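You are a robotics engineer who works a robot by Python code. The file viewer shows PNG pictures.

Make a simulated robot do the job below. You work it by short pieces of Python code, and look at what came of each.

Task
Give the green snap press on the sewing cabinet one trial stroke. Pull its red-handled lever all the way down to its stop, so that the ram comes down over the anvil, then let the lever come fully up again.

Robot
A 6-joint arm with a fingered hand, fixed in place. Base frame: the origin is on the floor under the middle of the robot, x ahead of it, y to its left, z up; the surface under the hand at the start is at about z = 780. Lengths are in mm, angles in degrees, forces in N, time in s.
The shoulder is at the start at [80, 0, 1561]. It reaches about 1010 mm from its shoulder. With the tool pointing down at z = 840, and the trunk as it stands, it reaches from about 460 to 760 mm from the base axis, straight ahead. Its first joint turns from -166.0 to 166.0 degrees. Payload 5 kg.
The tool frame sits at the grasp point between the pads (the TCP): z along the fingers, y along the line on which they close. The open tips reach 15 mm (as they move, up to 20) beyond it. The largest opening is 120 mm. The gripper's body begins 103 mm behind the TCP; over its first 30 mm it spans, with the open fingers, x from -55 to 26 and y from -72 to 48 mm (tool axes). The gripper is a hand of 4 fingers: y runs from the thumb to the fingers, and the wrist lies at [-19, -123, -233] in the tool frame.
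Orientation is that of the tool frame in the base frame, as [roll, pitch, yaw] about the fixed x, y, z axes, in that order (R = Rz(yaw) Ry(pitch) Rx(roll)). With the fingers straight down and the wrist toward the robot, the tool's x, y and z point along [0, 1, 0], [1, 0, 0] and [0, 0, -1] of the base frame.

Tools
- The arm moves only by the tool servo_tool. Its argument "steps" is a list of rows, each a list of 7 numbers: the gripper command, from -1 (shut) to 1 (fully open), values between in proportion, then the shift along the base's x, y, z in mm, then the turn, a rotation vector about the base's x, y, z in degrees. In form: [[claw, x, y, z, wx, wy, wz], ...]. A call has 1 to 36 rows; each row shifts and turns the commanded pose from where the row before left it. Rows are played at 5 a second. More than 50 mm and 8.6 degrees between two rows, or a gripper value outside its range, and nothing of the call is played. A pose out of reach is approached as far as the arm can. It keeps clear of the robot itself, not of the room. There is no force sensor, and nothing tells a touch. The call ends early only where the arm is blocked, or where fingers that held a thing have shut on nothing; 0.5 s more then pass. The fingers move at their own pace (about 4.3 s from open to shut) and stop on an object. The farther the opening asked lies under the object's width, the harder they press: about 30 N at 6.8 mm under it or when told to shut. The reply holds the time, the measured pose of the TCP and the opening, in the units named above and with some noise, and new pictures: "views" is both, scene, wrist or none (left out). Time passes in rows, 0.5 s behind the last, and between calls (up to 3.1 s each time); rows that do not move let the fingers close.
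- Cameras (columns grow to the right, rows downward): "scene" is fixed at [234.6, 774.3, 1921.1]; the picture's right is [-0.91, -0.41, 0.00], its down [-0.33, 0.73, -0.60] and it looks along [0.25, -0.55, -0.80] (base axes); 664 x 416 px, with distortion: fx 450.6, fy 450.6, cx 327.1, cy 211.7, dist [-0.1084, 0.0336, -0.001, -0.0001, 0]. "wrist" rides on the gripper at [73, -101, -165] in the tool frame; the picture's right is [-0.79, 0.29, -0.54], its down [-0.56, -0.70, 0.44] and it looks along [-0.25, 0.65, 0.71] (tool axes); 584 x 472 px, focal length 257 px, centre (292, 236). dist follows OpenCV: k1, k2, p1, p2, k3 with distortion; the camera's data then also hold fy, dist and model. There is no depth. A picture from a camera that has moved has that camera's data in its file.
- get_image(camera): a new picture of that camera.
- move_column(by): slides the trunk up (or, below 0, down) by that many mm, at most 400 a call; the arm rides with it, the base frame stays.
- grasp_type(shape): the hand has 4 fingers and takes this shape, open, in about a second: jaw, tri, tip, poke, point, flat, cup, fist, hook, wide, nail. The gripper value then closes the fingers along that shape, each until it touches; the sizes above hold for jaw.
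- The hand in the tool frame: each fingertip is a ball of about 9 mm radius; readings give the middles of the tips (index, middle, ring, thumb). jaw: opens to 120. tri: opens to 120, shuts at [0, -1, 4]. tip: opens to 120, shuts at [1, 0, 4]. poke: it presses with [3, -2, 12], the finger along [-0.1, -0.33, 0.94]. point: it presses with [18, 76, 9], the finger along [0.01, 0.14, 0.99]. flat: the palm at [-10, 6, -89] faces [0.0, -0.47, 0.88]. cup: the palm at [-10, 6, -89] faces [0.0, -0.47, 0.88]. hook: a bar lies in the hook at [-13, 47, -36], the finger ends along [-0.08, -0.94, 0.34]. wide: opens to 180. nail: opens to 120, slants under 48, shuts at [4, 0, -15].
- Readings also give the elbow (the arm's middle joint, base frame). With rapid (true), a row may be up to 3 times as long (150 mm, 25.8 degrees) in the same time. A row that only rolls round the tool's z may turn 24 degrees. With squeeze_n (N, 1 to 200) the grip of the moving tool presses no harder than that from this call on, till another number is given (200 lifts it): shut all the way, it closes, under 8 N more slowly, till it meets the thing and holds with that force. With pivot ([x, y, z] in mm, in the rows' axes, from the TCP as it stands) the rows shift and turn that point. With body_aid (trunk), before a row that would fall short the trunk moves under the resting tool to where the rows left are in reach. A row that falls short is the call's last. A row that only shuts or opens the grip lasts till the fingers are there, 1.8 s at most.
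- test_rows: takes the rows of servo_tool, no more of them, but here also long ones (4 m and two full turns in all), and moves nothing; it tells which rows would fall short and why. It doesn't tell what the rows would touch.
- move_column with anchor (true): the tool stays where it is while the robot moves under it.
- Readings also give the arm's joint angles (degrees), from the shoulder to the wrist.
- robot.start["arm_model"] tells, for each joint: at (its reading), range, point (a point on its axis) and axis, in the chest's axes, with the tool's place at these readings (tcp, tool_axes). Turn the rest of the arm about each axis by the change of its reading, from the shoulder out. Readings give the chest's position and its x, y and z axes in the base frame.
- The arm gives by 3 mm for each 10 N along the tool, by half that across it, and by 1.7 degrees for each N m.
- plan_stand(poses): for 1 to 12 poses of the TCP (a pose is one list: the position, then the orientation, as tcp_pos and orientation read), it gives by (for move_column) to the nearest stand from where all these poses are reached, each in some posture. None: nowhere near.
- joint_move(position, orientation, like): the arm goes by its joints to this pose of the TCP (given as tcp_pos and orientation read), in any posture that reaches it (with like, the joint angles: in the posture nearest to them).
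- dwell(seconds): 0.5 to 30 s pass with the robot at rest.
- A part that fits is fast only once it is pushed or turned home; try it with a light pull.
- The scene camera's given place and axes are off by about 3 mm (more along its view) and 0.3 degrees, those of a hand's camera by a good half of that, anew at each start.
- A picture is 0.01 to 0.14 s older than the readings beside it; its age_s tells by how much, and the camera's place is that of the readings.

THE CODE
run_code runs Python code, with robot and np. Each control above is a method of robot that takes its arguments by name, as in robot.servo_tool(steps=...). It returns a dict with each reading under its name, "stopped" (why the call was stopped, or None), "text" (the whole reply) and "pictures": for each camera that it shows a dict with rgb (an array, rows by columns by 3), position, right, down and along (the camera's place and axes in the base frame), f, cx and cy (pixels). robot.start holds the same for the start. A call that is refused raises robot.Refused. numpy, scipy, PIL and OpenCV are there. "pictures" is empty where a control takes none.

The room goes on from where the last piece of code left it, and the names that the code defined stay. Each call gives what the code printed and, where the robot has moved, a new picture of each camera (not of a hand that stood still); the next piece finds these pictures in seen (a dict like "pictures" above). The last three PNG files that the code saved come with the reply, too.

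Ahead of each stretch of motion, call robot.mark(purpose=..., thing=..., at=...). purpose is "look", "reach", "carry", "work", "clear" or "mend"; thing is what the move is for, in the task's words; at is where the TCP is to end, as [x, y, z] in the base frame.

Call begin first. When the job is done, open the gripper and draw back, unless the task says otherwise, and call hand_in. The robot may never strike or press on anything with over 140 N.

Request:
begin()

```text
The code runs in /workdir/runs/start0.
clock: 0.0
tcp_pos: [706.8, 118.0, 1349.6]
orientation: [180.0, 0.0, 90.0]
width: 119.5
shape: jaw
fingertips: [[7.9, 67.9, 4.8], [-13.9, 68.9, 5.3], [-36.0, 69.2, 0.1], [1.0, -68.7, 1.8]]
joint angles: [-11.1, 45.3, 0.0, 106.4, -7.3, -115.1, 5.8]
elbow: [391.1, 59.3, 1302.6]
trunk travel left (down, up): [-840.0, 0.0]
chest position: [1.0, -0.8, 1561.7]
chest axes: [[1.0, 0.0, -0.0001], [0.0, 1.0, 0.0], [0.0001, 0.0, 1.0]]
at 0 s; pictures: scene, wrist
```

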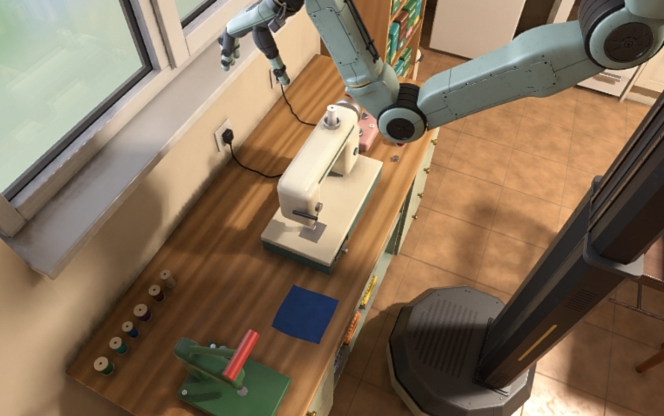

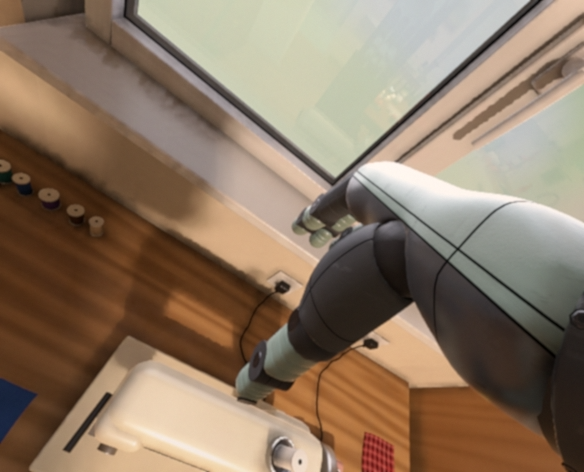

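```python
from PIL import Image
import cv2, json
s=robot.start
for k,v in s.items():
    if k!='pictures': print(k,v)
for c,p in s['pictures'].items():
    print(c,{k:v for k,v in p.items() if k!='rgb'})
im=Image.fromarray(s['pictures']['scene']['rgb'])
im.crop((150,300,330,416)).resize((1260,812),Image.BICUBIC).save('a.png')
im.resize((1328,832),Image.BICUBIC).save('b.png')
```

```text
stopped None
text clock: 0.0
tcp_pos: [706.8, 118.0, 1349.6]
orientation: [180.0, 0.0, 90.0]
width: 119.5
shape: jaw
fingertips: [[7.9, 67.9, 4.8], [-13.9, 68.9, 5.3], [-36.0, 69.2, 0.1], [1.0, -68.7, 1.8]]
joint angles: [-11.1, 45.3, 0.0, 106.4, -7.3, -115.1, 5.8]
elbow: [391.1, 59.3, 1302.6]
trunk travel left (down, up): [-840.0, 0.0]
chest position: [1.0, -0.8, 1561.7]
chest axes: [[1.0, 0.0, -0.0001], [0.0, 1.0, 0.0], [0.0001, 0.0, 1.0]]
clock 0.0
tcp_pos [706.8, 118.0, 1349.6]
orientation [180.0, 0.0, 90.0]
width 119.5
shape jaw
fingertips [[7.9, 67.9, 4.8], [-13.9, 68.9, 5.3], [-36.0, 69.2, 0.1], [1.0, -68.7, 1.8]]
joint angles [-11.1, 45.3, 0.0, 106.4, -7.3, -115.1, 5.8]
elbow [391.1, 59.3, 1302.6]
trunk travel left (down, up) [-840.0, 0.0]
chest position [1.0, -0.8, 1561.7]
chest axes [[1.0, 0.0, -0.0001], [0.0, 1.0, 0.0], [0.0001, 0.0, 1.0]]
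arm_model {'at': [-11.09, 45.35, 0.0, 106.4, -7.34, -115.08, 5.77], 'range': [[-164.0, 164.0], [-66.0, 124.0], [0.0, 0.0], [2.0, 147.0], [-164.0, 164.0], [-115.0, 115.0], [-172.0, 172.0]], 'point': [[79.8, -0.1, 105.1], [79.8, -0.1, 0.1], [165.1, 16.6, -85.8], [390.7, 60.9, -258.5], [474.7, 77.3, -181.0], [582.1, 98.3, 22.6], [624.2, 98.3, -33.3]], 'axis': [[0.0001, 0.0, -1.0], [0.1923, -0.9813, 0.0], [0.0, 0.0, 0.0], [0.1923, -0.9813, 0.0], [0.4645, 0.091, 0.8809], [0.0802, -0.9949, 0.0605], [0.6019, 0.0, -0.7986]], 'slides': [False, False, False, False, False, False, False], 'tcp': [705.0, 117.8, -210.4], 'tool_axes': [[0.0, 1.0, 0.0001], [1.0, 0.0, 0.0001], [0.0001, 0.0001, -1.0]]}
scene {'position': array([ 234.6,  774.3, 1921.1]), 'right': array([-0.9108, -0.4129,  0.    ]), 'down': array([-0.3303,  0.7285, -0.6002]), 'along': array([ 0.2478, -0.5466, -0.7999]), 'f': 450.6, 'cx': 327.1, 'cy': 211.7, 'fy': 450.6, 'dist': array([-1.084e-01,  3.360e-02, -1.000e-03, -1.000e-04,  0.000e+00]), 'model': 'radial', 'age_s': 0.056}
wrist {'position': array([ 603.3,  189.1, 1515.2]), 'right': array([ 0.2884, -0.79  ,  0.541 ]), 'down': array([-0.7003, -0.5594, -0.4435]), 'along': array([ 0.6531, -0.251 , -0.7145]), 'f': 257.3, 'cx': 292.0, 'cy': 236.0, 'age_s': 0.022}
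at 0 s; pictures: a.png, b.png
```

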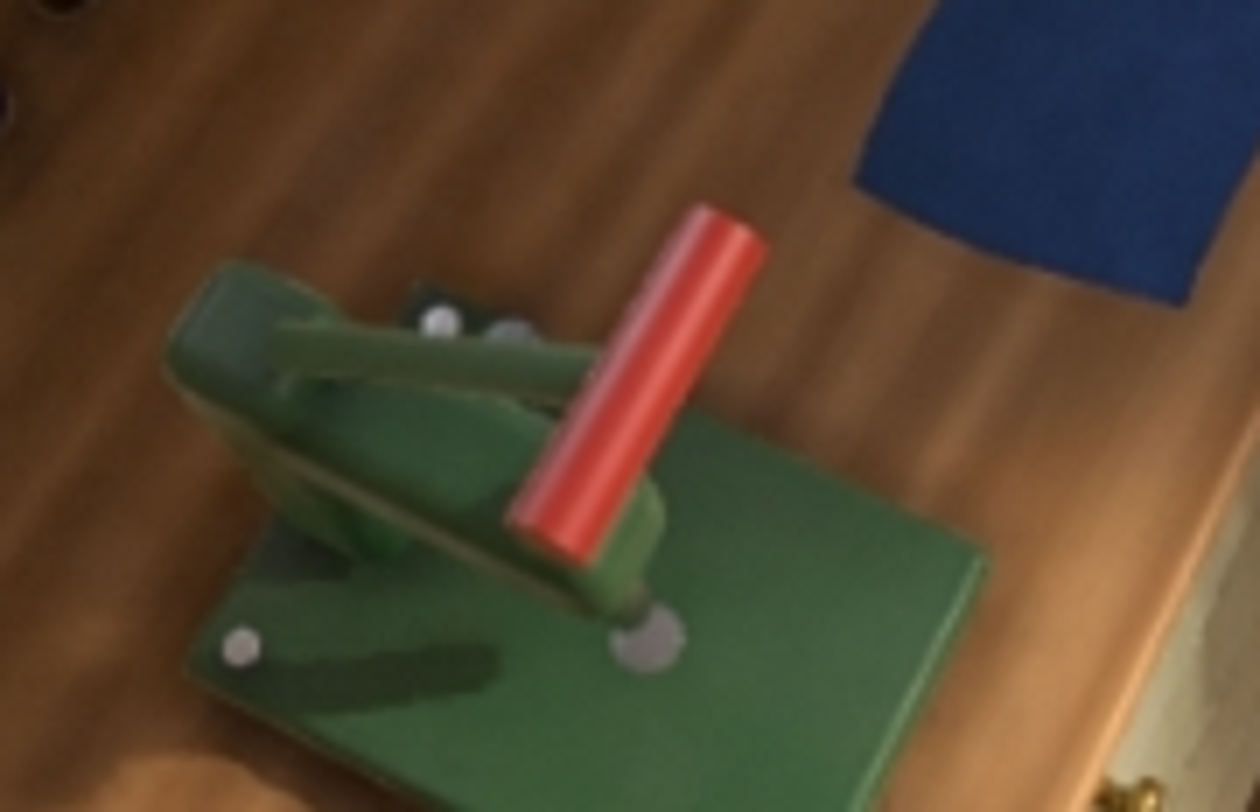

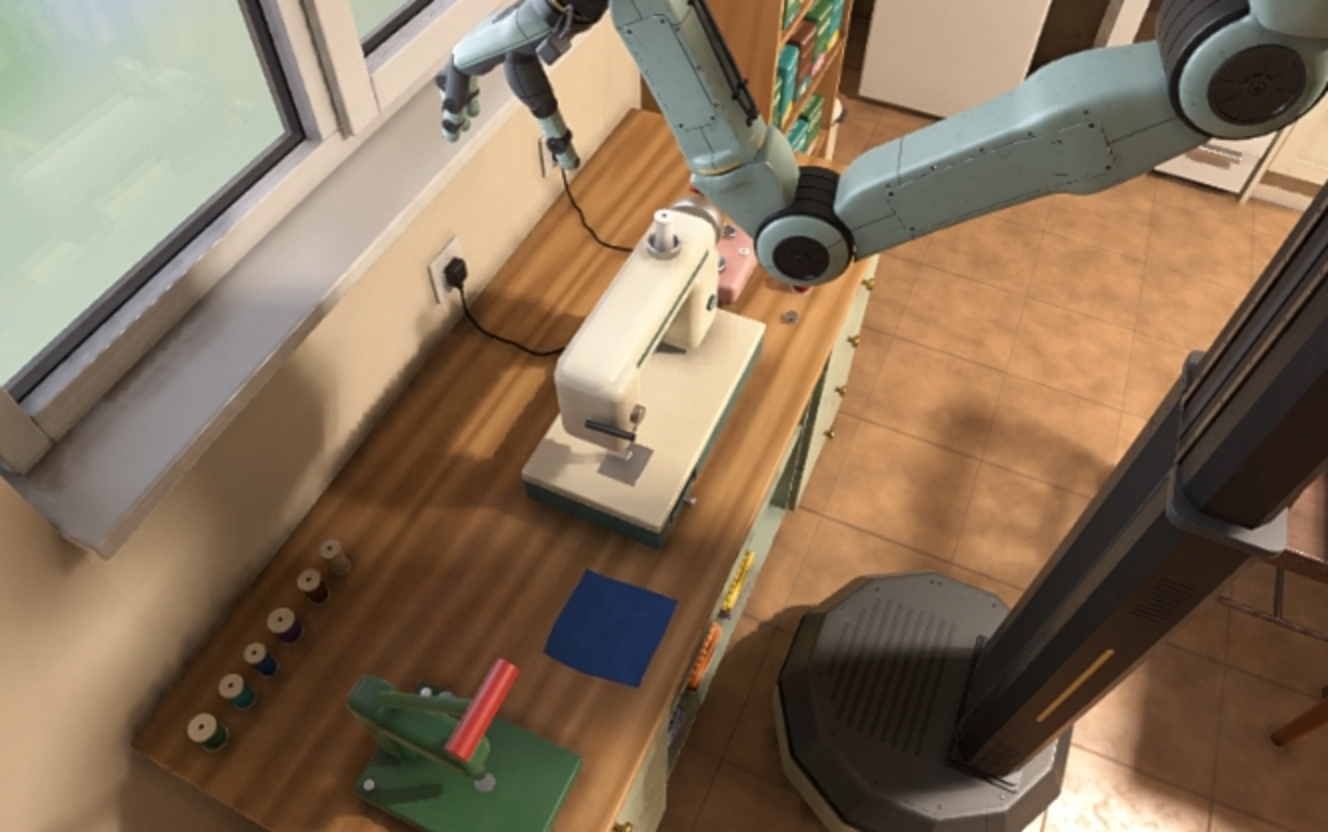

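```python
from scipy.spatial.transform import Rotation as Rot
def ray(p,u,v):
    K=np.array([[p['f'],0,p['cx']],[0,p.get('fy',p['f']),p['cy']],[0,0,1.]])
    d=np.array(p.get('dist',np.zeros(5)),float)
    x,y=cv2.undistortPoints(np.array([[[u,v]]],float),K,d)[0,0]
    r=x*np.array(p['right'])+y*np.array(p['down'])+np.array(p['along'])
    return np.array(p['position'],float),r/np.linalg.norm(r)
def onz(p,u,v,z):
    o,r=ray(p,u,v); return o+r*(z-o[2])/r[2]
def proj(p,P):
    P=np.atleast_2d(P)-p['position']
    c=np.stack([P@p['right'],P@p['down'],P@p['along']],1)
    K=np.array([[p['f'],0,p['cx']],[0,p.get('fy',p['f']),p['cy']],[0,0,1.]])
    return cv2.projectPoints(c,np.zeros(3),np.zeros(3),K,np.array(p.get('dist',np.zeros(5)),float))[0][:,0]
def avg(cam,n=6):
    L=[robot.get_image(camera=cam)['pictures'][cam] for i in range(n)]
    p=dict(L[-1]); p['rgb']=np.mean([l['rgb'] for l in L],0).round().astype(np.uint8)
    for k in ('position','right','down','along'): p[k]=np.mean([l[k] for l in L],0)
    return p
def crop(p,box,k,name,g=1.0):
    a=(255*(p['rgb']/255.)**g).astype(np.uint8)
    im=Image.fromarray(a).crop(box); im=im.resize((im.width*k,im.height*k),Image.LANCZOS); im.save(name); return im
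S0=avg('scene',8)
crop(S0,(165,320,305,416),10,'a.png',0.7)
def c7(x,y): return (150+(x+.5)/7-.5,300+(y+.5)/7-.5)
for n,xy in dict(b1=(190,665),b2=(985,550),b3=(420,283),anvil=(648,638),h1=(735,222),h2=(548,545),top=(235,330),piv=(285,350),lev=(600,375)).items():
    print(n,[onz(S0,*c7(*xy),z).round() for z in (780,800,900,1000,1100)])
```

```text
b1 [array([694., 666., 780.]), array([686., 668., 800.]), array([645., 677., 900.]), array([ 605.,  687., 1000.]), array([ 565.,  696., 1100.])]
b2 [array([456., 509., 780.]), array([453., 513., 800.]), array([433., 537., 900.]), array([ 414.,  560., 1000.]), array([ 394.,  583., 1100.])]
b3 [array([696., 509., 780.]), array([688., 514., 800.]), array([647., 537., 900.]), array([ 607.,  560., 1000.]), array([ 567.,  584., 1100.])]
anvil [array([551., 587., 780.]), array([545., 590., 800.]), array([517., 607., 900.]), array([ 490.,  623., 1000.]), array([ 462.,  640., 1100.])]
h1 [array([600., 437., 780.]), array([593., 443., 800.]), array([561., 473., 900.]), array([ 529.,  502., 1000.]), array([ 497.,  532., 1100.])]
h2 [array([600., 574., 780.]), array([594., 577., 800.]), array([562., 595., 900.]), array([ 530.,  612., 1000.]), array([ 498.,  630., 1100.])]
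top [array([749., 555., 780.]), array([740., 559., 800.]), array([695., 578., 900.]), array([ 650.,  598., 1000.]), array([ 605.,  617., 1100.])]
piv [array([728., 554., 780.]), array([719., 557., 800.]), array([676., 577., 900.]), array([ 633.,  596., 1000.]), array([ 590.,  615., 1100.])]
lev [array([616., 511., 780.]), array([609., 516., 800.]), array([575., 539., 900.]), array([ 542.,  562., 1000.]), array([ 509.,  585., 1100.])]
at 0 s; pictures: a.png
```

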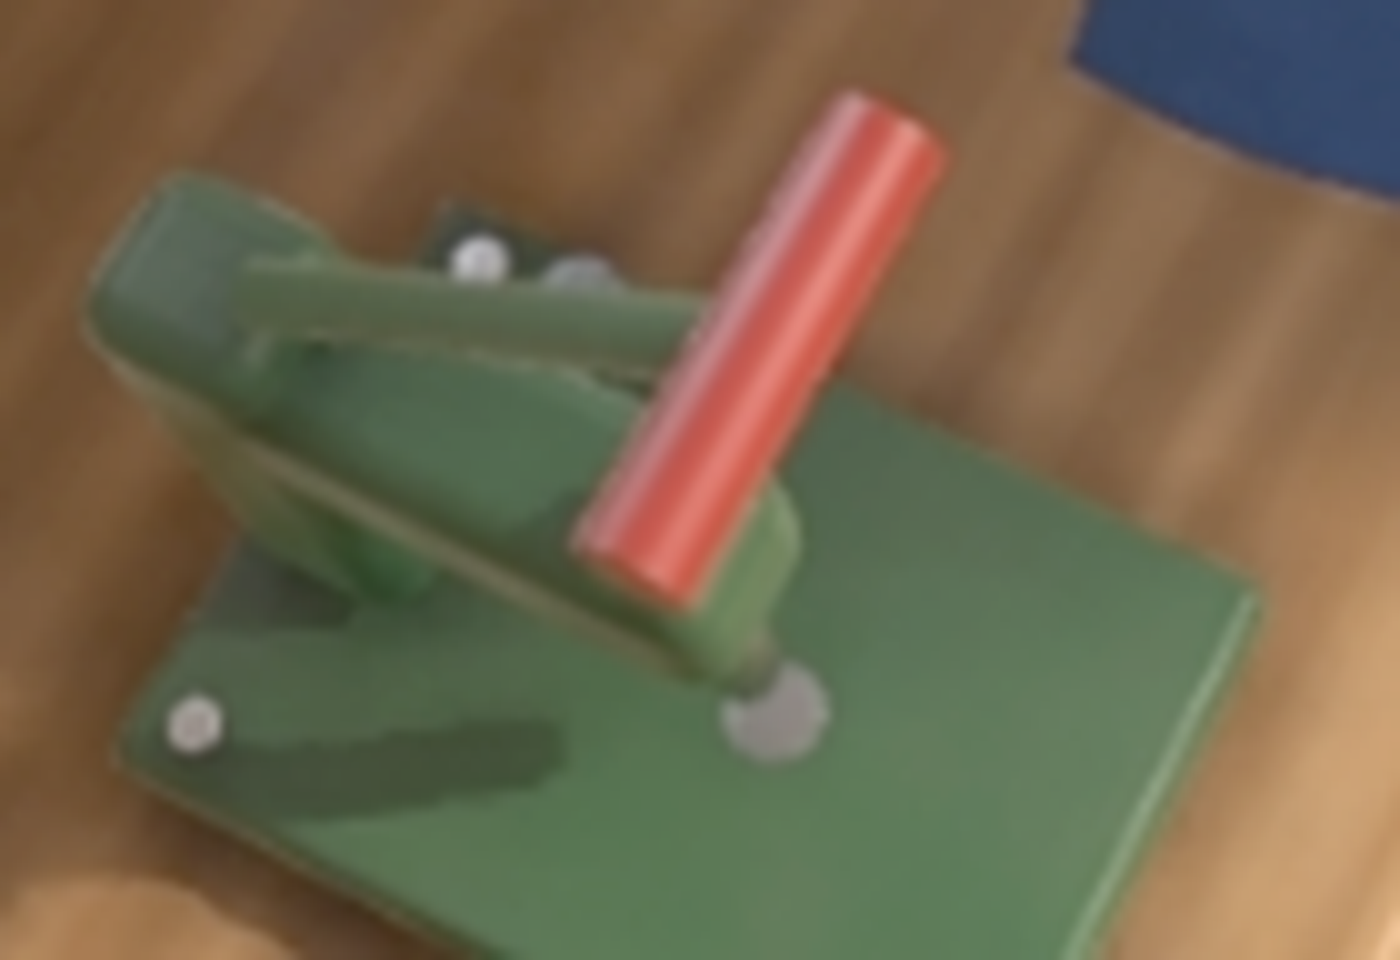

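```python
from scipy.optimize import least_squares
am=s['arm_model']
def Rtool(p):  # p: degrees of tool z below the horizontal
    a=np.radians(p); z=np.array([np.cos(a),0,-np.sin(a)]); x=np.array([0,1.,0]); return np.stack([x,np.cross(z,x),z],1)
def eul(R): return Rot.from_matrix(R).as_euler('xyz',degrees=True)
def fk(q):
    R=np.eye(3); t=np.zeros(3); pts=[]
    for i in range(7):
        p=np.array(am['point'][i]); ax=np.array(am['axis'][i]); pts.append(R@p+t)
        Ri=Rot.from_rotvec(ax*np.radians(q[i]-am['at'][i])).as_matrix()
        t=R@(p-Ri@p)+t; R=R@Ri
    return R@np.array(am['tcp'])+t, R@np.array(am['tool_axes']).T, np.array(pts)
idx=[0,1,3,4,5,6]
def ik(P,R,cz,q0):
    lo=np.array(am['range'])[idx,0]; hi=np.array(am['range'])[idx,1]
    def f(x):
        q=np.zeros(7); q[idx]=x; p,r,_=fk(q)
        return np.r_[p+[1,-.8,cz]-P, 300*Rot.from_matrix(r@R.T).as_rotvec()]
    r=least_squares(f,np.clip(np.array(q0)[idx],lo+.01,hi-.01),bounds=(lo,hi)); q=np.zeros(7); q[idx]=r.x
    return q,np.linalg.norm(r.fun),fk(q)[2]+[1,-.8,cz]
piv=np.array([655,591,965.]); L=244
for off in (0,15,30):
    poses=[]
    for a in (46,30,15,0,-12):
        P=piv+L*np.array([-np.cos(np.radians(a)),0,np.sin(np.radians(a))]); poses.append(list(P)+list(eul(Rtool(a+off))))
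    print(off,robot.plan_stand(poses=[[float(x) for x in p] for p in poses])['text'])
    for cz in (1561,1400,1300,1200):
        q=am['at']
        for a,p in zip((46,30,15,0,-12),poses):
            q,e,pts=ik(np.array(p[:3]),Rtool(a+off),cz,q)
            if a in (46,15,-12): print('  ',cz,a,q.round(),round(e,1),'elb',pts[3].round(),'wr',pts[5].round())
```

```text
0 by: -600.0
   1561 46 [-75.  32.   0.  61. -80. -76.  84.] 0.0 elb [ 146.  242. 1238.] wr [ 235.  572. 1223.]
   1561 15 [ -82.   39.    0.   12. -111.  -91.  130.] 57.1 elb [ 122.  282. 1269.] wr [ 157.  519. 1024.]
   1561 -12 [ -79.   30.    0.   12. -130.  -94.  134.] 192.8 elb [ 127.  229. 1226.] wr [166. 422. 946.]
   1400 46 [-75.  37.   0.  81. -75. -81.  60.] 0.0 elb [ 152.  264. 1097.] wr [ 235.  572. 1223.]
   1400 15 [ -82.   33.    0.   45. -113.  -87.  104.] 0.0 elb [ 117.  251. 1080.] wr [162. 572. 970.]
   1400 -12 [ -78.   36.    0.   12. -134. -102.  129.] 97.6 elb [ 138.  264. 1093.] wr [185. 485. 837.]
   1300 46 [-75.  44.   0.  87. -73. -85.  48.] 0.0 elb [ 161.  297. 1032.] wr [ 235.  572. 1223.]
   1300 15 [ -82.   30.    0.   67. -111.  -80.   86.] 0.0 elb [114. 233. 966.] wr [162. 572. 970.]
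   1300 -12 [ -77.   41.    0.   12. -136. -105.  125.] 43.2 elb [ 146.  288. 1018.] wr [200. 530. 782.]
   1200 46 [-75.  53.   0.  88. -73. -88.  38.] 0.0 elb [171. 335. 984.] wr [ 235.  572. 1223.]
   1200 15 [ -82.   32.    0.   80. -108.  -75.   72.] 0.0 elb [116. 246. 876.] wr [162. 572. 970.]
   1200 -12 [ -77.   39.    0.   29. -140.  -98.  114.] 0.0 elb [146. 279. 909.] wr [214. 572. 746.]
15 by: -500.0
   1561 46 [-72.  34.   0.  69. -62. -80.  71.] 0.0 elb [ 161.  248. 1247.] wr [ 265.  572. 1285.]
   1561 15 [ -82.   42.    0.   12. -100.  -85.  126.] 21.1 elb [ 122.  300. 1287.] wr [ 156.  551. 1057.]
   1561 -12 [ -81.   32.    0.   12. -118.  -89.  135.] 152.8 elb [ 121.  244. 1236.] wr [155. 449. 964.]
   1400 46 [-72.  42.   0.  83. -60. -90.  51.] 0.0 elb [ 173.  285. 1122.] wr [ 265.  572. 1285.]
   1400 15 [-83.  30.   0.  62. -97. -82.  89.] 0.0 elb [ 112.  234. 1066.] wr [ 156.  572. 1038.]
   1400 -12 [ -81.   39.    0.   12. -121.  -97.  129.] 61.0 elb [ 127.  280. 1107.] wr [165. 515. 861.]
   1300 46 [-72.  50.   0.  86. -61. -96.  42.] 0.0 elb [ 184.  320. 1068.] wr [ 265.  572. 1285.]
   1300 15 [-83.  31.   0.  77. -94. -81.  73.] 0.0 elb [112. 239. 970.] wr [ 156.  572. 1038.]
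   1300 -12 [ -80.   44.    0.   12. -123. -100.  124.] 9.6 elb [ 132.  306. 1034.] wr [175. 562. 812.]
   1200 46 [ -72.   60.    0.   84.  -62. -100.   34.] 0.0 elb [ 195.  353. 1031.] wr [ 265.  572. 1285.]
   1200 15 [-83.  36.   0.  86. -92. -80.  59.] 0.0 elb [116. 265. 891.] wr [ 156.  572. 1038.]
   1200 -12 [ -80.   31.    0.   53. -125.  -85.  100.] 0.0 elb [122. 241. 873.] wr [177. 572. 804.]
30 by: -400.0
   1561 46 [-68.  38.   0.  70. -46. -86.  62.] 0.0 elb [ 186.  261. 1265.] wr [ 310.  572. 1337.]
   1561 15 [-81.  36.   0.  35. -85. -79. 108.] 0.0 elb [ 121.  267. 1255.] wr [ 168.  572. 1106.]
   1561 -12 [ -82.   35.    0.   12. -108.  -83.  134.] 113.1 elb [ 119.  259. 1248.] wr [151. 477. 986.]
   1400 46 [ -68.   48.    0.   81.  -47. -100.   47.] 0.0 elb [ 202.  303. 1155.] wr [ 310.  572. 1337.]
   1400 15 [-81.  30.   0.  73. -80. -83.  76.] 0.0 elb [ 117.  235. 1068.] wr [ 168.  572. 1106.]
   1400 -12 [ -82.   42.    0.   12. -109.  -92.  127.] 25.0 elb [ 121.  298. 1123.] wr [154. 547. 892.]
   1300 46 [ -68.   57.    0.   82.  -49. -106.   40.] 0.0 elb [ 215.  335. 1109.] wr [ 310.  572. 1337.]
   1300 15 [-81.  34.   0.  83. -79. -86.  62.] 0.0 elb [120. 256. 984.] wr [ 168.  572. 1106.]
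   1300 -12 [ -82.   33.    0.   45. -110.  -87.  104.] 0.0 elb [114. 250. 979.] wr [157. 572. 869.]
   1200 46 [ -68.   67.    0.   78.  -50. -111.   34.] 0.0 elb [ 226.  362. 1080.] wr [ 310.  572. 1337.]
   1200 15 [-81.  41.   0.  90. -78. -89.  49.] 0.0 elb [125. 290. 916.] wr [ 168.  572. 1106.]
   1200 -12 [ -82.   30.    0.   67. -108.  -81.   86.] 0.0 elb [112. 232. 866.] wr [157. 572. 869.]
at 0 s; pictures: scene, wrist
```

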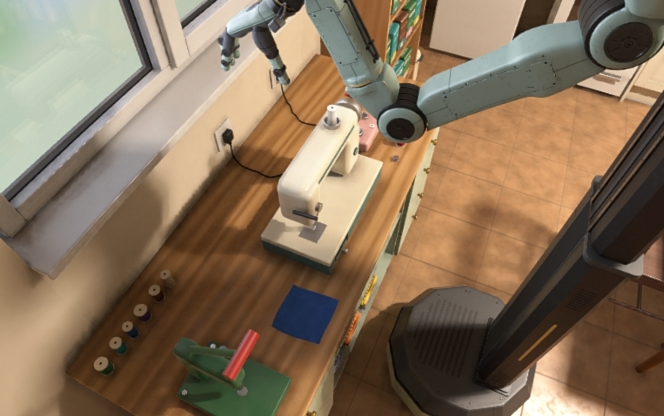

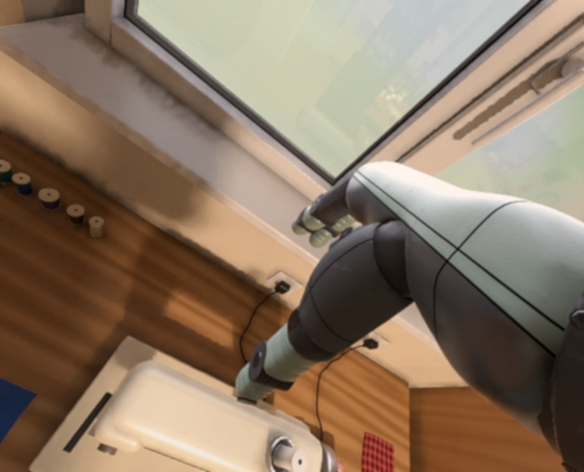

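```python
W0=s['pictures']['wrist']; R0=Rot.from_euler('xyz',s['orientation'],degrees=True).as_matrix(); P0=np.array(s['tcp_pos'])
def wcam(P,R):
    p=dict(f=W0['f'],cx=W0['cx'],cy=W0['cy']); p['position']=P+R@R0.T@(W0['position']-P0)
    for k in ('right','down','along'): p[k]=R@R0.T@W0[k]
    return p
pts=np.array([[485,591,1140],[655,591,965],[545,591,810],[453,513,800],[687,668,800]],float)
for P,pt in (((520,380,1290),80),((480,420,1280),80),((480,420,1280),70),((450,450,1270),70),((450,450,1270),85),((420,520,1260),65),((420,595,1245),60)):
    c=wcam(np.array(P,float),Rtool(pt)); print(P,pt,c['position'].round(),proj(c,pts).round().tolist())
    for cz in (1561,1261):
        q,e,pp=ik(np.array(P,float),Rtool(pt),cz,[-50,40,0,90,-40,-100,40]); print('    ',cz,q.round(),round(e,1),pp[3].round())
```

```text
(520, 380, 1290) 80 [ 389.  451. 1435.] [[-28.0, 270.0], [99.0, 248.0], [39.0, 336.0], [35.0, 413.0], [65.0, 260.0]]
     1561 [ -52.   31.    0.  117.  -38. -110.   27.] 0.0 [ 228.  191. 1231.]
     1261 [ -57.   64.    0.  107.  -56. -115.    6.] 78.7 [ 289.  319. 1114.]
(480, 420, 1280) 80 [ 349.  491. 1425.] [[64.0, 257.0], [137.0, 243.0], [81.0, 324.0], [82.0, 395.0], [98.0, 255.0]]
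     1561 [ -59.   31.    0.  115.  -42. -110.   32.] 0.0 [ 204.  207. 1231.]
     1261 [ -64.   63.    0.  106.  -60. -115.    9.] 75.7 [ 250.  339. 1109.]
(480, 420, 1280) 70 [ 326.  491. 1400.] [[40.0, 275.0], [113.0, 272.0], [40.0, 369.0], [36.0, 455.0], [64.0, 290.0]]
     1561 [ -63.   26.    0.  117.  -50. -101.   34.] 0.0 [ 177.  188. 1211.]
     1261 [ -65.   62.    0.  111.  -62. -115.    6.] 28.3 [ 242.  340. 1103.]
(450, 450, 1270) 70 [ 296.  521. 1390.] [[101.0, 266.0], [141.0, 267.0], [74.0, 358.0], [75.0, 436.0], [91.0, 285.0]]
     1561 [ -68.   26.    0.  113.  -53. -102.   38.] 0.0 [ 161.  199. 1213.]
     1261 [ -69.   61.    0.  109.  -65. -115.    9.] 24.5 [ 213.  351. 1099.]
(450, 450, 1270) 85 [ 332.  521. 1426.] [[126.0, 240.0], [173.0, 226.0], [124.0, 299.0], [128.0, 360.0], [134.0, 236.0]]
     1561 [ -62.   33.    0.  111.  -41. -114.   35.] 0.0 [ 199.  224. 1241.]
     1261 [ -67.   63.    0.  103.  -60. -115.   14.] 96.3 [ 228.  348. 1108.]
(420, 520, 1260) 65 [ 256.  591. 1366.] [[175.0, 286.0], [174.0, 288.0], [109.0, 379.0], [115.0, 458.0], [116.0, 307.0]]
     1561 [-76.  30.   0. 101. -60. -98.  48.] 0.0 [ 139.  227. 1227.]
     1261 [ -76.   62.    0.  100.  -68. -112.   18.] 0.0 [ 175.  366. 1107.]
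(420, 595, 1245) 60 [ 248.  666. 1337.] [[234.0, 319.0], [202.0, 317.0], [137.0, 417.0], [150.0, 504.0], [137.0, 339.0]]
     1561 [-79.  36.   0.  83. -65. -92.  59.] 0.0 [ 134.  265. 1255.]
     1261 [ -79.   63.    0.   86.  -68. -104.   31.] 0.0 [ 156.  373. 1113.]
at 0 s; pictures: none, as the robot has not moved
```

```python
cmdP=P0.copy(); cmdR=Rtool(90)
def rows_to(P,R,g0,g1,n,P_from=None,R_from=None):
    Pf=cmdP if P_from is None else P_from; Rf=cmdR if R_from is None else R_from
    dP=np.array(P,float)-Pf; w=Rot.from_matrix(R@Rf.T).as_rotvec(degrees=True)
    t=np.linspace(0,1,n+1); u=0.5*t+0.5*(3*t**2-2*t**3)
    return [[float(g0+(g1-g0)*u[i+1])]+[float(x) for x in dP*(u[i+1]-u[i])]+[float(x) for x in w*(u[i+1]-u[i])] for i in range(n)]
def play(rows,**k):
    global cmdP,cmdR,last
    last=robot.servo_tool(steps=rows,**k)
    for r in rows:
        cmdP=cmdP+r[1:4]; cmdR=Rot.from_rotvec(r[4:7],degrees=True).as_matrix()@cmdR
    print(last['text']); print('stopped',last['stopped'],'cmd',cmdP.round(1),eul(cmdR).round(1)); return last
rows=rows_to([475,435,1295],Rtool(70),1,1,11)
t=robot.test_rows(steps=rows); print(t['text'])
robot.mark(purpose='reach',thing='red handle of the snap press lever',at=[475,435,1295])
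play(rows)
W1=avg('wrist',6)
crop(W1,(0,200,240,472),4,'a.png',0.7)
```

```text
every row is in reach
fingertips at the last pose, as now bent (base frame): [[539.0, 443.0, 1315.0], [540.0, 421.0, 1315.0], [538.0, 399.0, 1319.0], [409.0, 435.0, 1270.0]]
clock: 2.9
tcp_pos: [473.3, 434.5, 1294.9]
orientation: [159.8, 0.0, 89.9]
width: 120.1
shape: jaw
fingertips: [[7.9, 67.9, 4.8], [-13.9, 68.9, 5.3], [-36.0, 69.2, 0.1], [0.1, -70.4, 2.3]]
joint angles: [-64.7, 28.4, 0.0, 115.3, -51.2, -102.9, 33.3]
elbow: [175.6, 208.1, 1220.7]
joints allow a turn about the tool's z of: [30.0, -100.0]
trunk travel left (down, up): [-840.0, 0.0]
chest position: [1.2, -1.1, 1561.7]
chest axes: [[1.0, 0.0, -0.0003], [0.0, 1.0, 0.0001], [0.0003, -0.0001, 1.0]]
stopped None cmd [ 475.  435. 1295.] [160.   0.  90.]
at 3 s; pictures: scene, wrist, a.png
```

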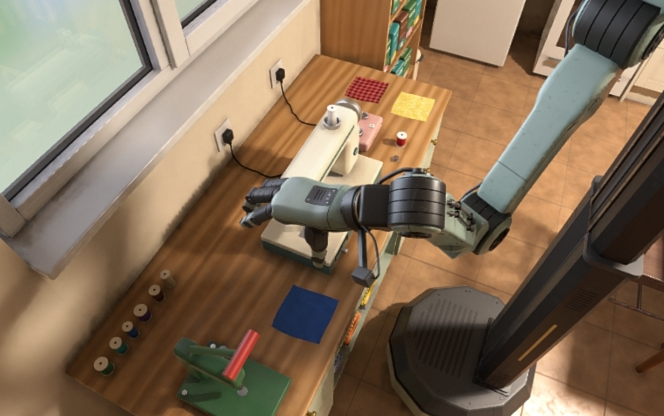

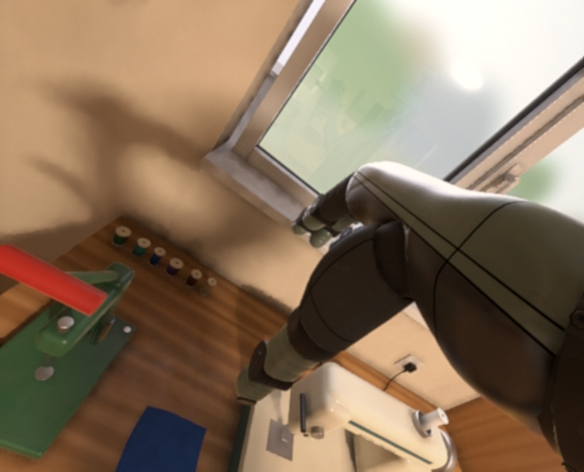

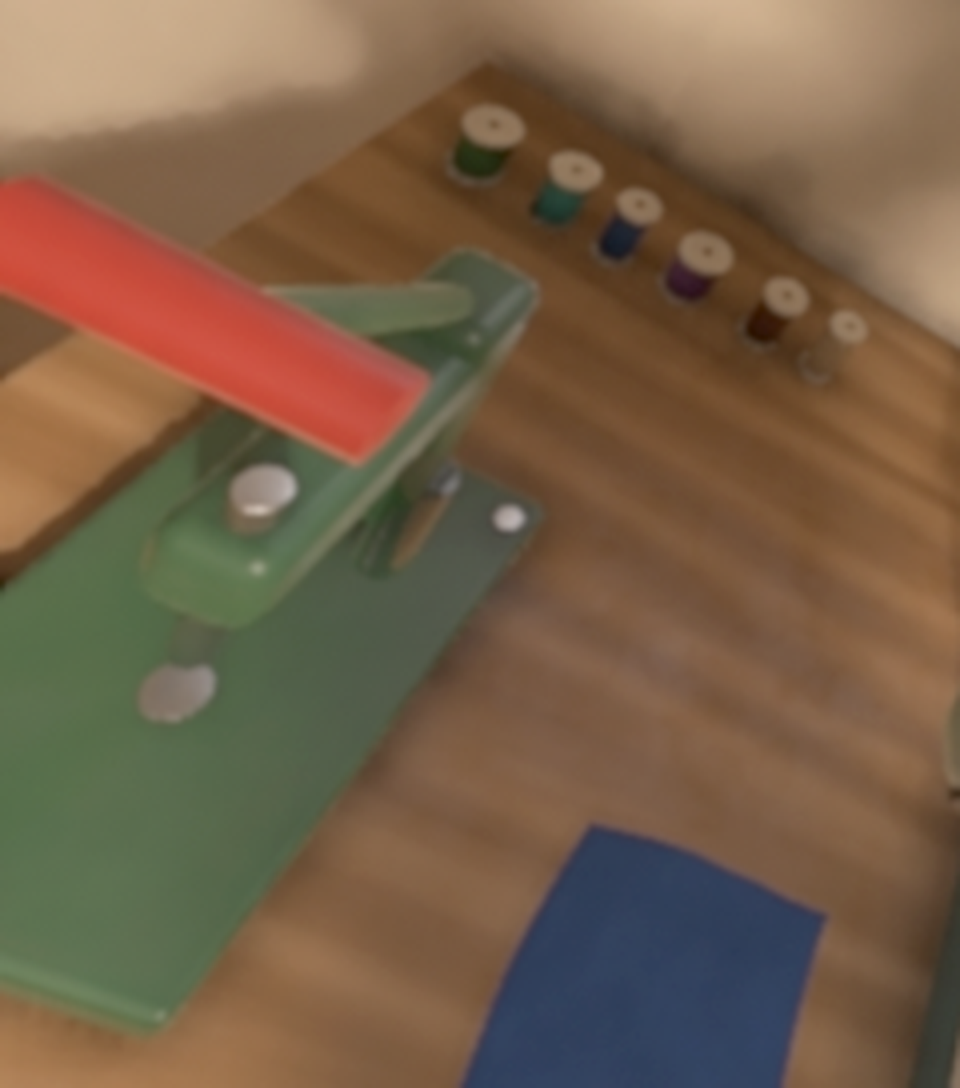

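```python
def cs(x,y): return (165+(x+.5)/10-.5,320+(y+.5)/10-.5)
def cw(x,y): return ((x+.5)/4-.5,200+(y+.5)/4-.5)
def tri(*rs):
    A=np.zeros((3,3)); b=np.zeros(3)
    for o,r in rs: M=np.eye(3)-np.outer(r,r); A+=M; b+=M@o
    X=np.linalg.solve(A,b); return X.round(1),[round(float(np.linalg.norm(np.cross(X-o,r))),1) for o,r in rs]
for n,a,b in (('screw',(480,262),(509,517)),('anvil',(776,712),(177,692)),('hend',(897,120),(394,420)),('root',(228,295),(472,302)),('corner',(1255,592),(162,1018))):
    print(n,tri(ray(S0,*cs(*a)),ray(W1,*cw(*b))))
def ony(p,u,v,y):
    o,r=ray(p,u,v); return (o+r*(y-o[1])/r[1]).round(1)
for y in (588,591,594):
    print(y,'ramtop',ony(W1,*cw(263,490),y),'rodW',ony(W1,*cw(365,311),y),ony(W1,*cw(450,304),y),'rodS',ony(S0,*cs(330,303),y),ony(S0,*cs(665,329),y))
crop(W1,(20,250,150,390),8,'a.png',0.7)
```

```text
screw (array([653.1, 535. , 846.1]), [1.4, 1.4])
anvil (array([534.7, 596.6, 837.6]), [0.0, 0.0])
hend (array([ 475.8,  552.2, 1164.2]), [1.3, 1.3])
root (array([643.9, 595.8, 989.1]), [0.1, 0.1])
corner (array([445.1, 524.7, 843.1]), [1.1, 1.1])
588 ramtop [ 514.2  588.  1038.6] rodW [ 528.8  588.  1115.5] [ 592.6  588.  1050. ] rodS [622.4 588.  990.2] [ 515.2  588.  1104. ]
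591 ramtop [ 521.4  591.  1024.6] rodW [ 536.6  591.  1104.3] [ 602.7  591.  1036.4] rodS [ 616.2  591.  1005.2] [ 510.7  591.  1117.2]
594 ramtop [ 528.6  594.  1010.6] rodW [ 544.4  594.  1093.1] [ 612.9  594.  1022.8] rodS [ 610.   594.  1020.2] [ 506.2  594.  1130.3]
at 3 s; pictures: a.png
```

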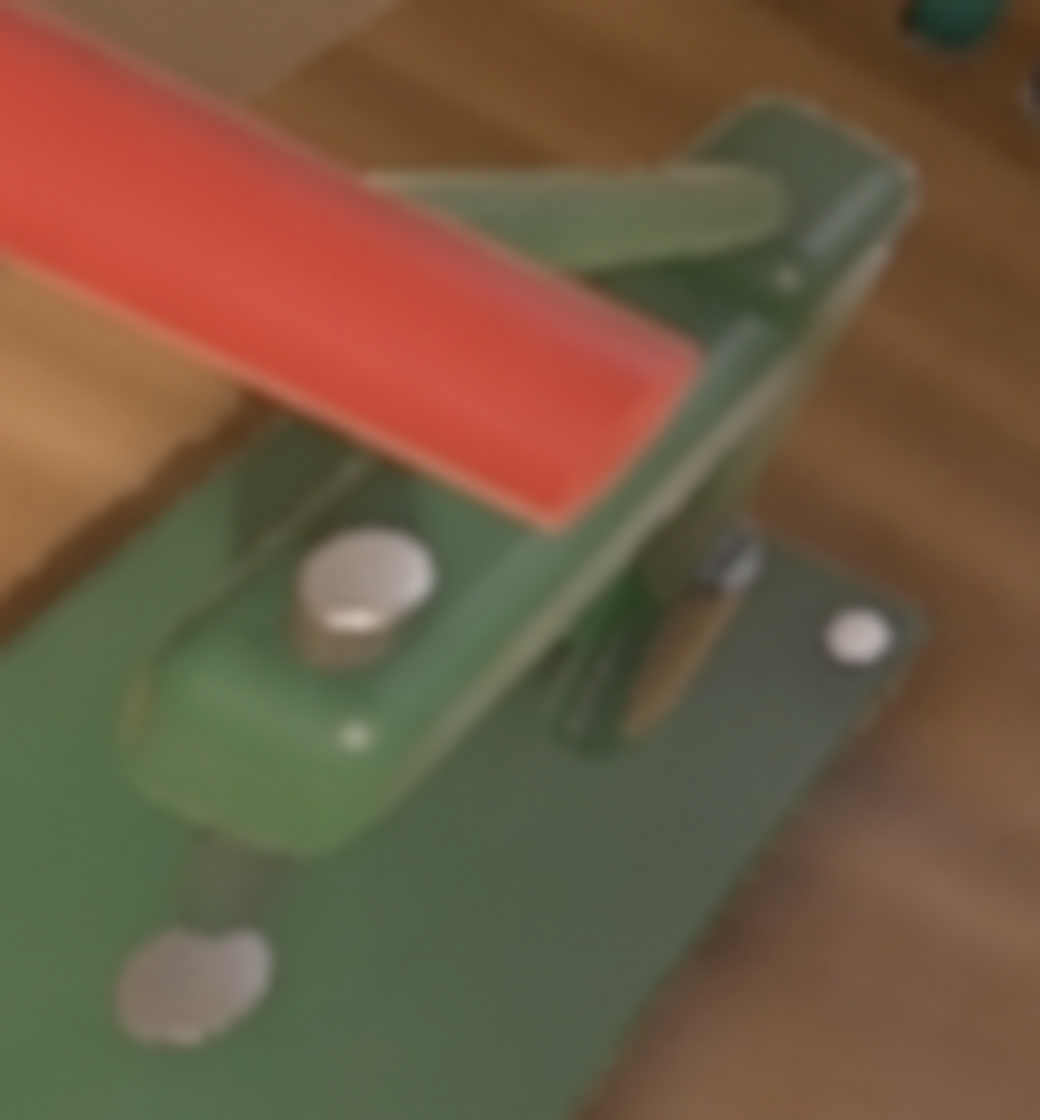

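```python
def cw8(x,y): return (20+(x+.5)/8-.5,250+(y+.5)/8-.5)
for n,a,b in (('rear-y',(180,175),(912,172)),('rear+y',(88,308),(772,95)),('front-y',(318,240),(795,285))):
    print(n,tri(ray(S0,*cs(*a)),ray(W1,*cw8(*b))))
print('spool',tri(ray(S0,101.2,363.3),ray(W1,*cw(493,124))),'cloth',tri(ray(S0,*c7(855,183)),ray(W1,*cw(592,826))))
# handle edges -> angles in the x-z plane
def edges(p,box):
    a=p['rgb'].astype(float); m=(a[...,0]>1.9*a[...,1])&(a[...,0]>110)&(a[...,1]-a[...,2]<25)
    return m
def ang(p,uv):
    o,r=ray(p,*uv); return o[[0,2]],r[[0,2]]/np.linalg.norm(r[[0,2]])
E=[(ang(S0,cs(708,318)),1),(ang(S0,cs(818,380)),-1),(ang(W1,cw8(360,180)),1),(ang(W1,cw8(270,392)),-1)]
def f(x): return [ (d[0]*(x[1]-o[1])-d[1]*(x[0]-o[0]))+sg*x[2] for (o,d),sg in E]
r=least_squares(f,[476,1164,11]); print(r.x,r.fun)
from PIL import ImageDraw
def overlay(p,box,k,name,segs,g=.7):
    im=crop(p,box,k,name,g); d=ImageDraw.Draw(im)
    for sg in segs:
        uv=(proj(p,np.array(sg,float))-box[:2]+.5)*k-.5; d.line([tuple(x) for x in uv],fill=(255,255,0),width=1)
    im.save(name)
H=np.array([476,596.5,1164.]); piv=np.array([648,596.5,985.])
segs=[[H-[0,45,0],H+[0,45,0]],[H,piv],[piv-[0,25,0],piv+[0,25,0]],[[534.7,596.5,838],[534.7,596.5,999]],[piv,[648,596.5,838]]]
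overlay(S0,(165,320,305,416),9,'a.png',segs); overlay(W1,(0,230,150,390),7,'b.png',segs)
```

```text
rear-y (array([665.1, 579.9, 993.8]), [1.7, 1.7])
rear+y (array([666.8, 613.1, 991.8]), [1.9, 1.9])
front-y (array([628.1, 580.1, 993.7]), [3.3, 3.3])
spool (array([873.9, 694.9, 853.8]), [2.0, 2.0]) cloth (array([548.5, 422.7, 836.3]), [0.7, 0.7])
[ 480.50299785 1154.37936089   11.1058161 ] [ 0.10981379 -0.13378739 -0.11055096  0.13305021]
at 3 s; pictures: a.png, b.png
```

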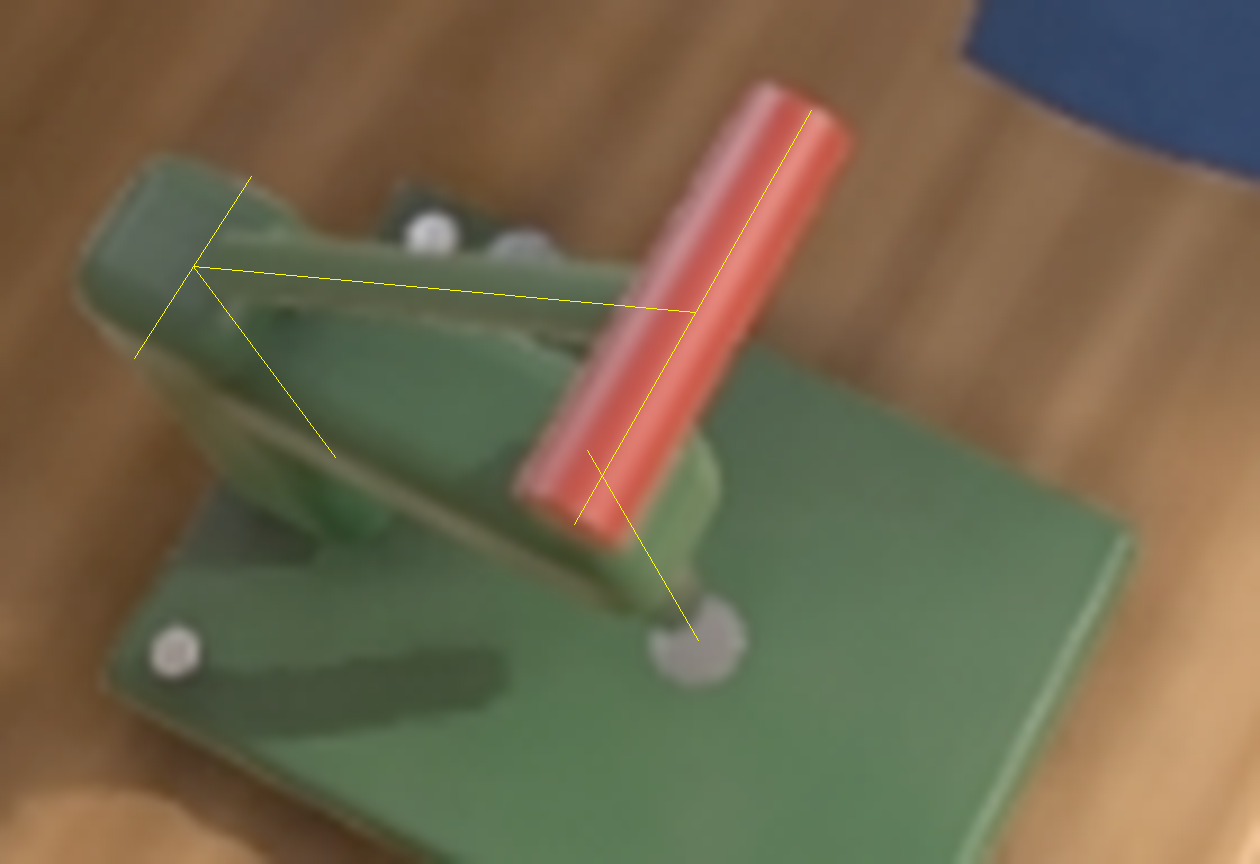

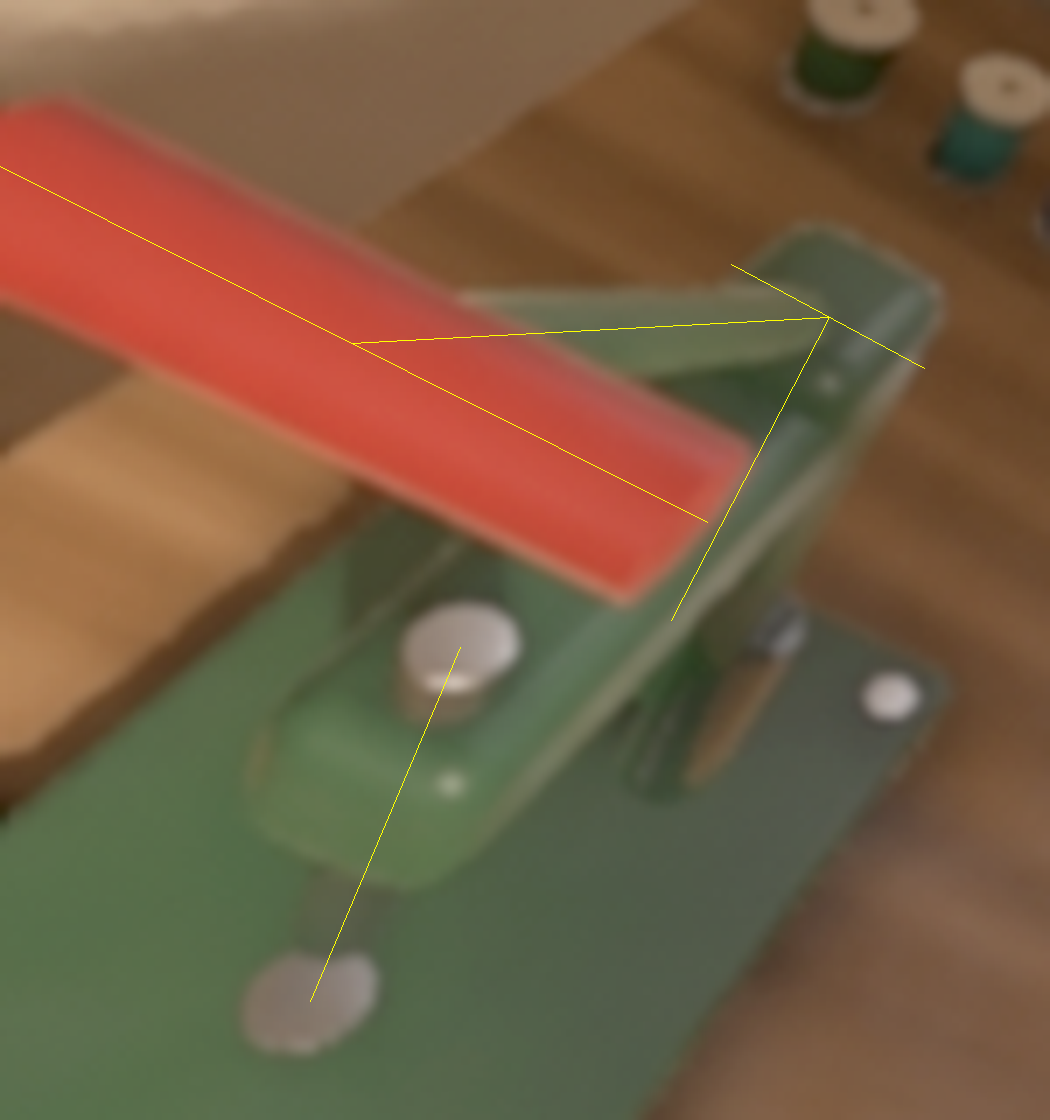

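```python
print('steel',tri(ray(S0,*cs(583,290)),ray(W1,*cw8(733,562))))
print('steel',tri(ray(S0,*cs(620,378)),ray(W1,*cw8(635,730))))
for z in (835,845,870,900): print(z,onz(S0,*cs(583,290),z).round(),onz(W1,*cw8(733,562),z).round(),onz(W1,*cw8(635,730),z).round(),onz(W1,*cw8(590,735),z).round(),onz(S0,*cs(620,378),z).round())
crop(W1,(80,295,145,360),16,'a.png',0.55)
crop(S0,(200,335,245,365),24,'b.png',0.6)
```

```text
steel (array([582.6, 557.2, 968.3]), [0.1, 0.1])
steel (array([587.4, 556.6, 894.6]), [3.3, 3.3])
835 [631. 527. 835.] [661. 572. 835.] [614. 564. 835.] [609. 571. 835.] [611. 542. 835.]
845 [628. 529. 845.] [655. 571. 845.] [609. 563. 845.] [604. 570. 845.] [608. 544. 845.]
870 [619. 535. 870.] [640. 568. 870.] [597. 560. 870.] [592. 567. 870.] [599. 550. 870.]
900 [608. 542. 900.] [623. 565. 900.] [581. 557. 900.] [577. 564. 900.] [589. 556. 900.]
at 3 s; pictures: a.png, b.png
```

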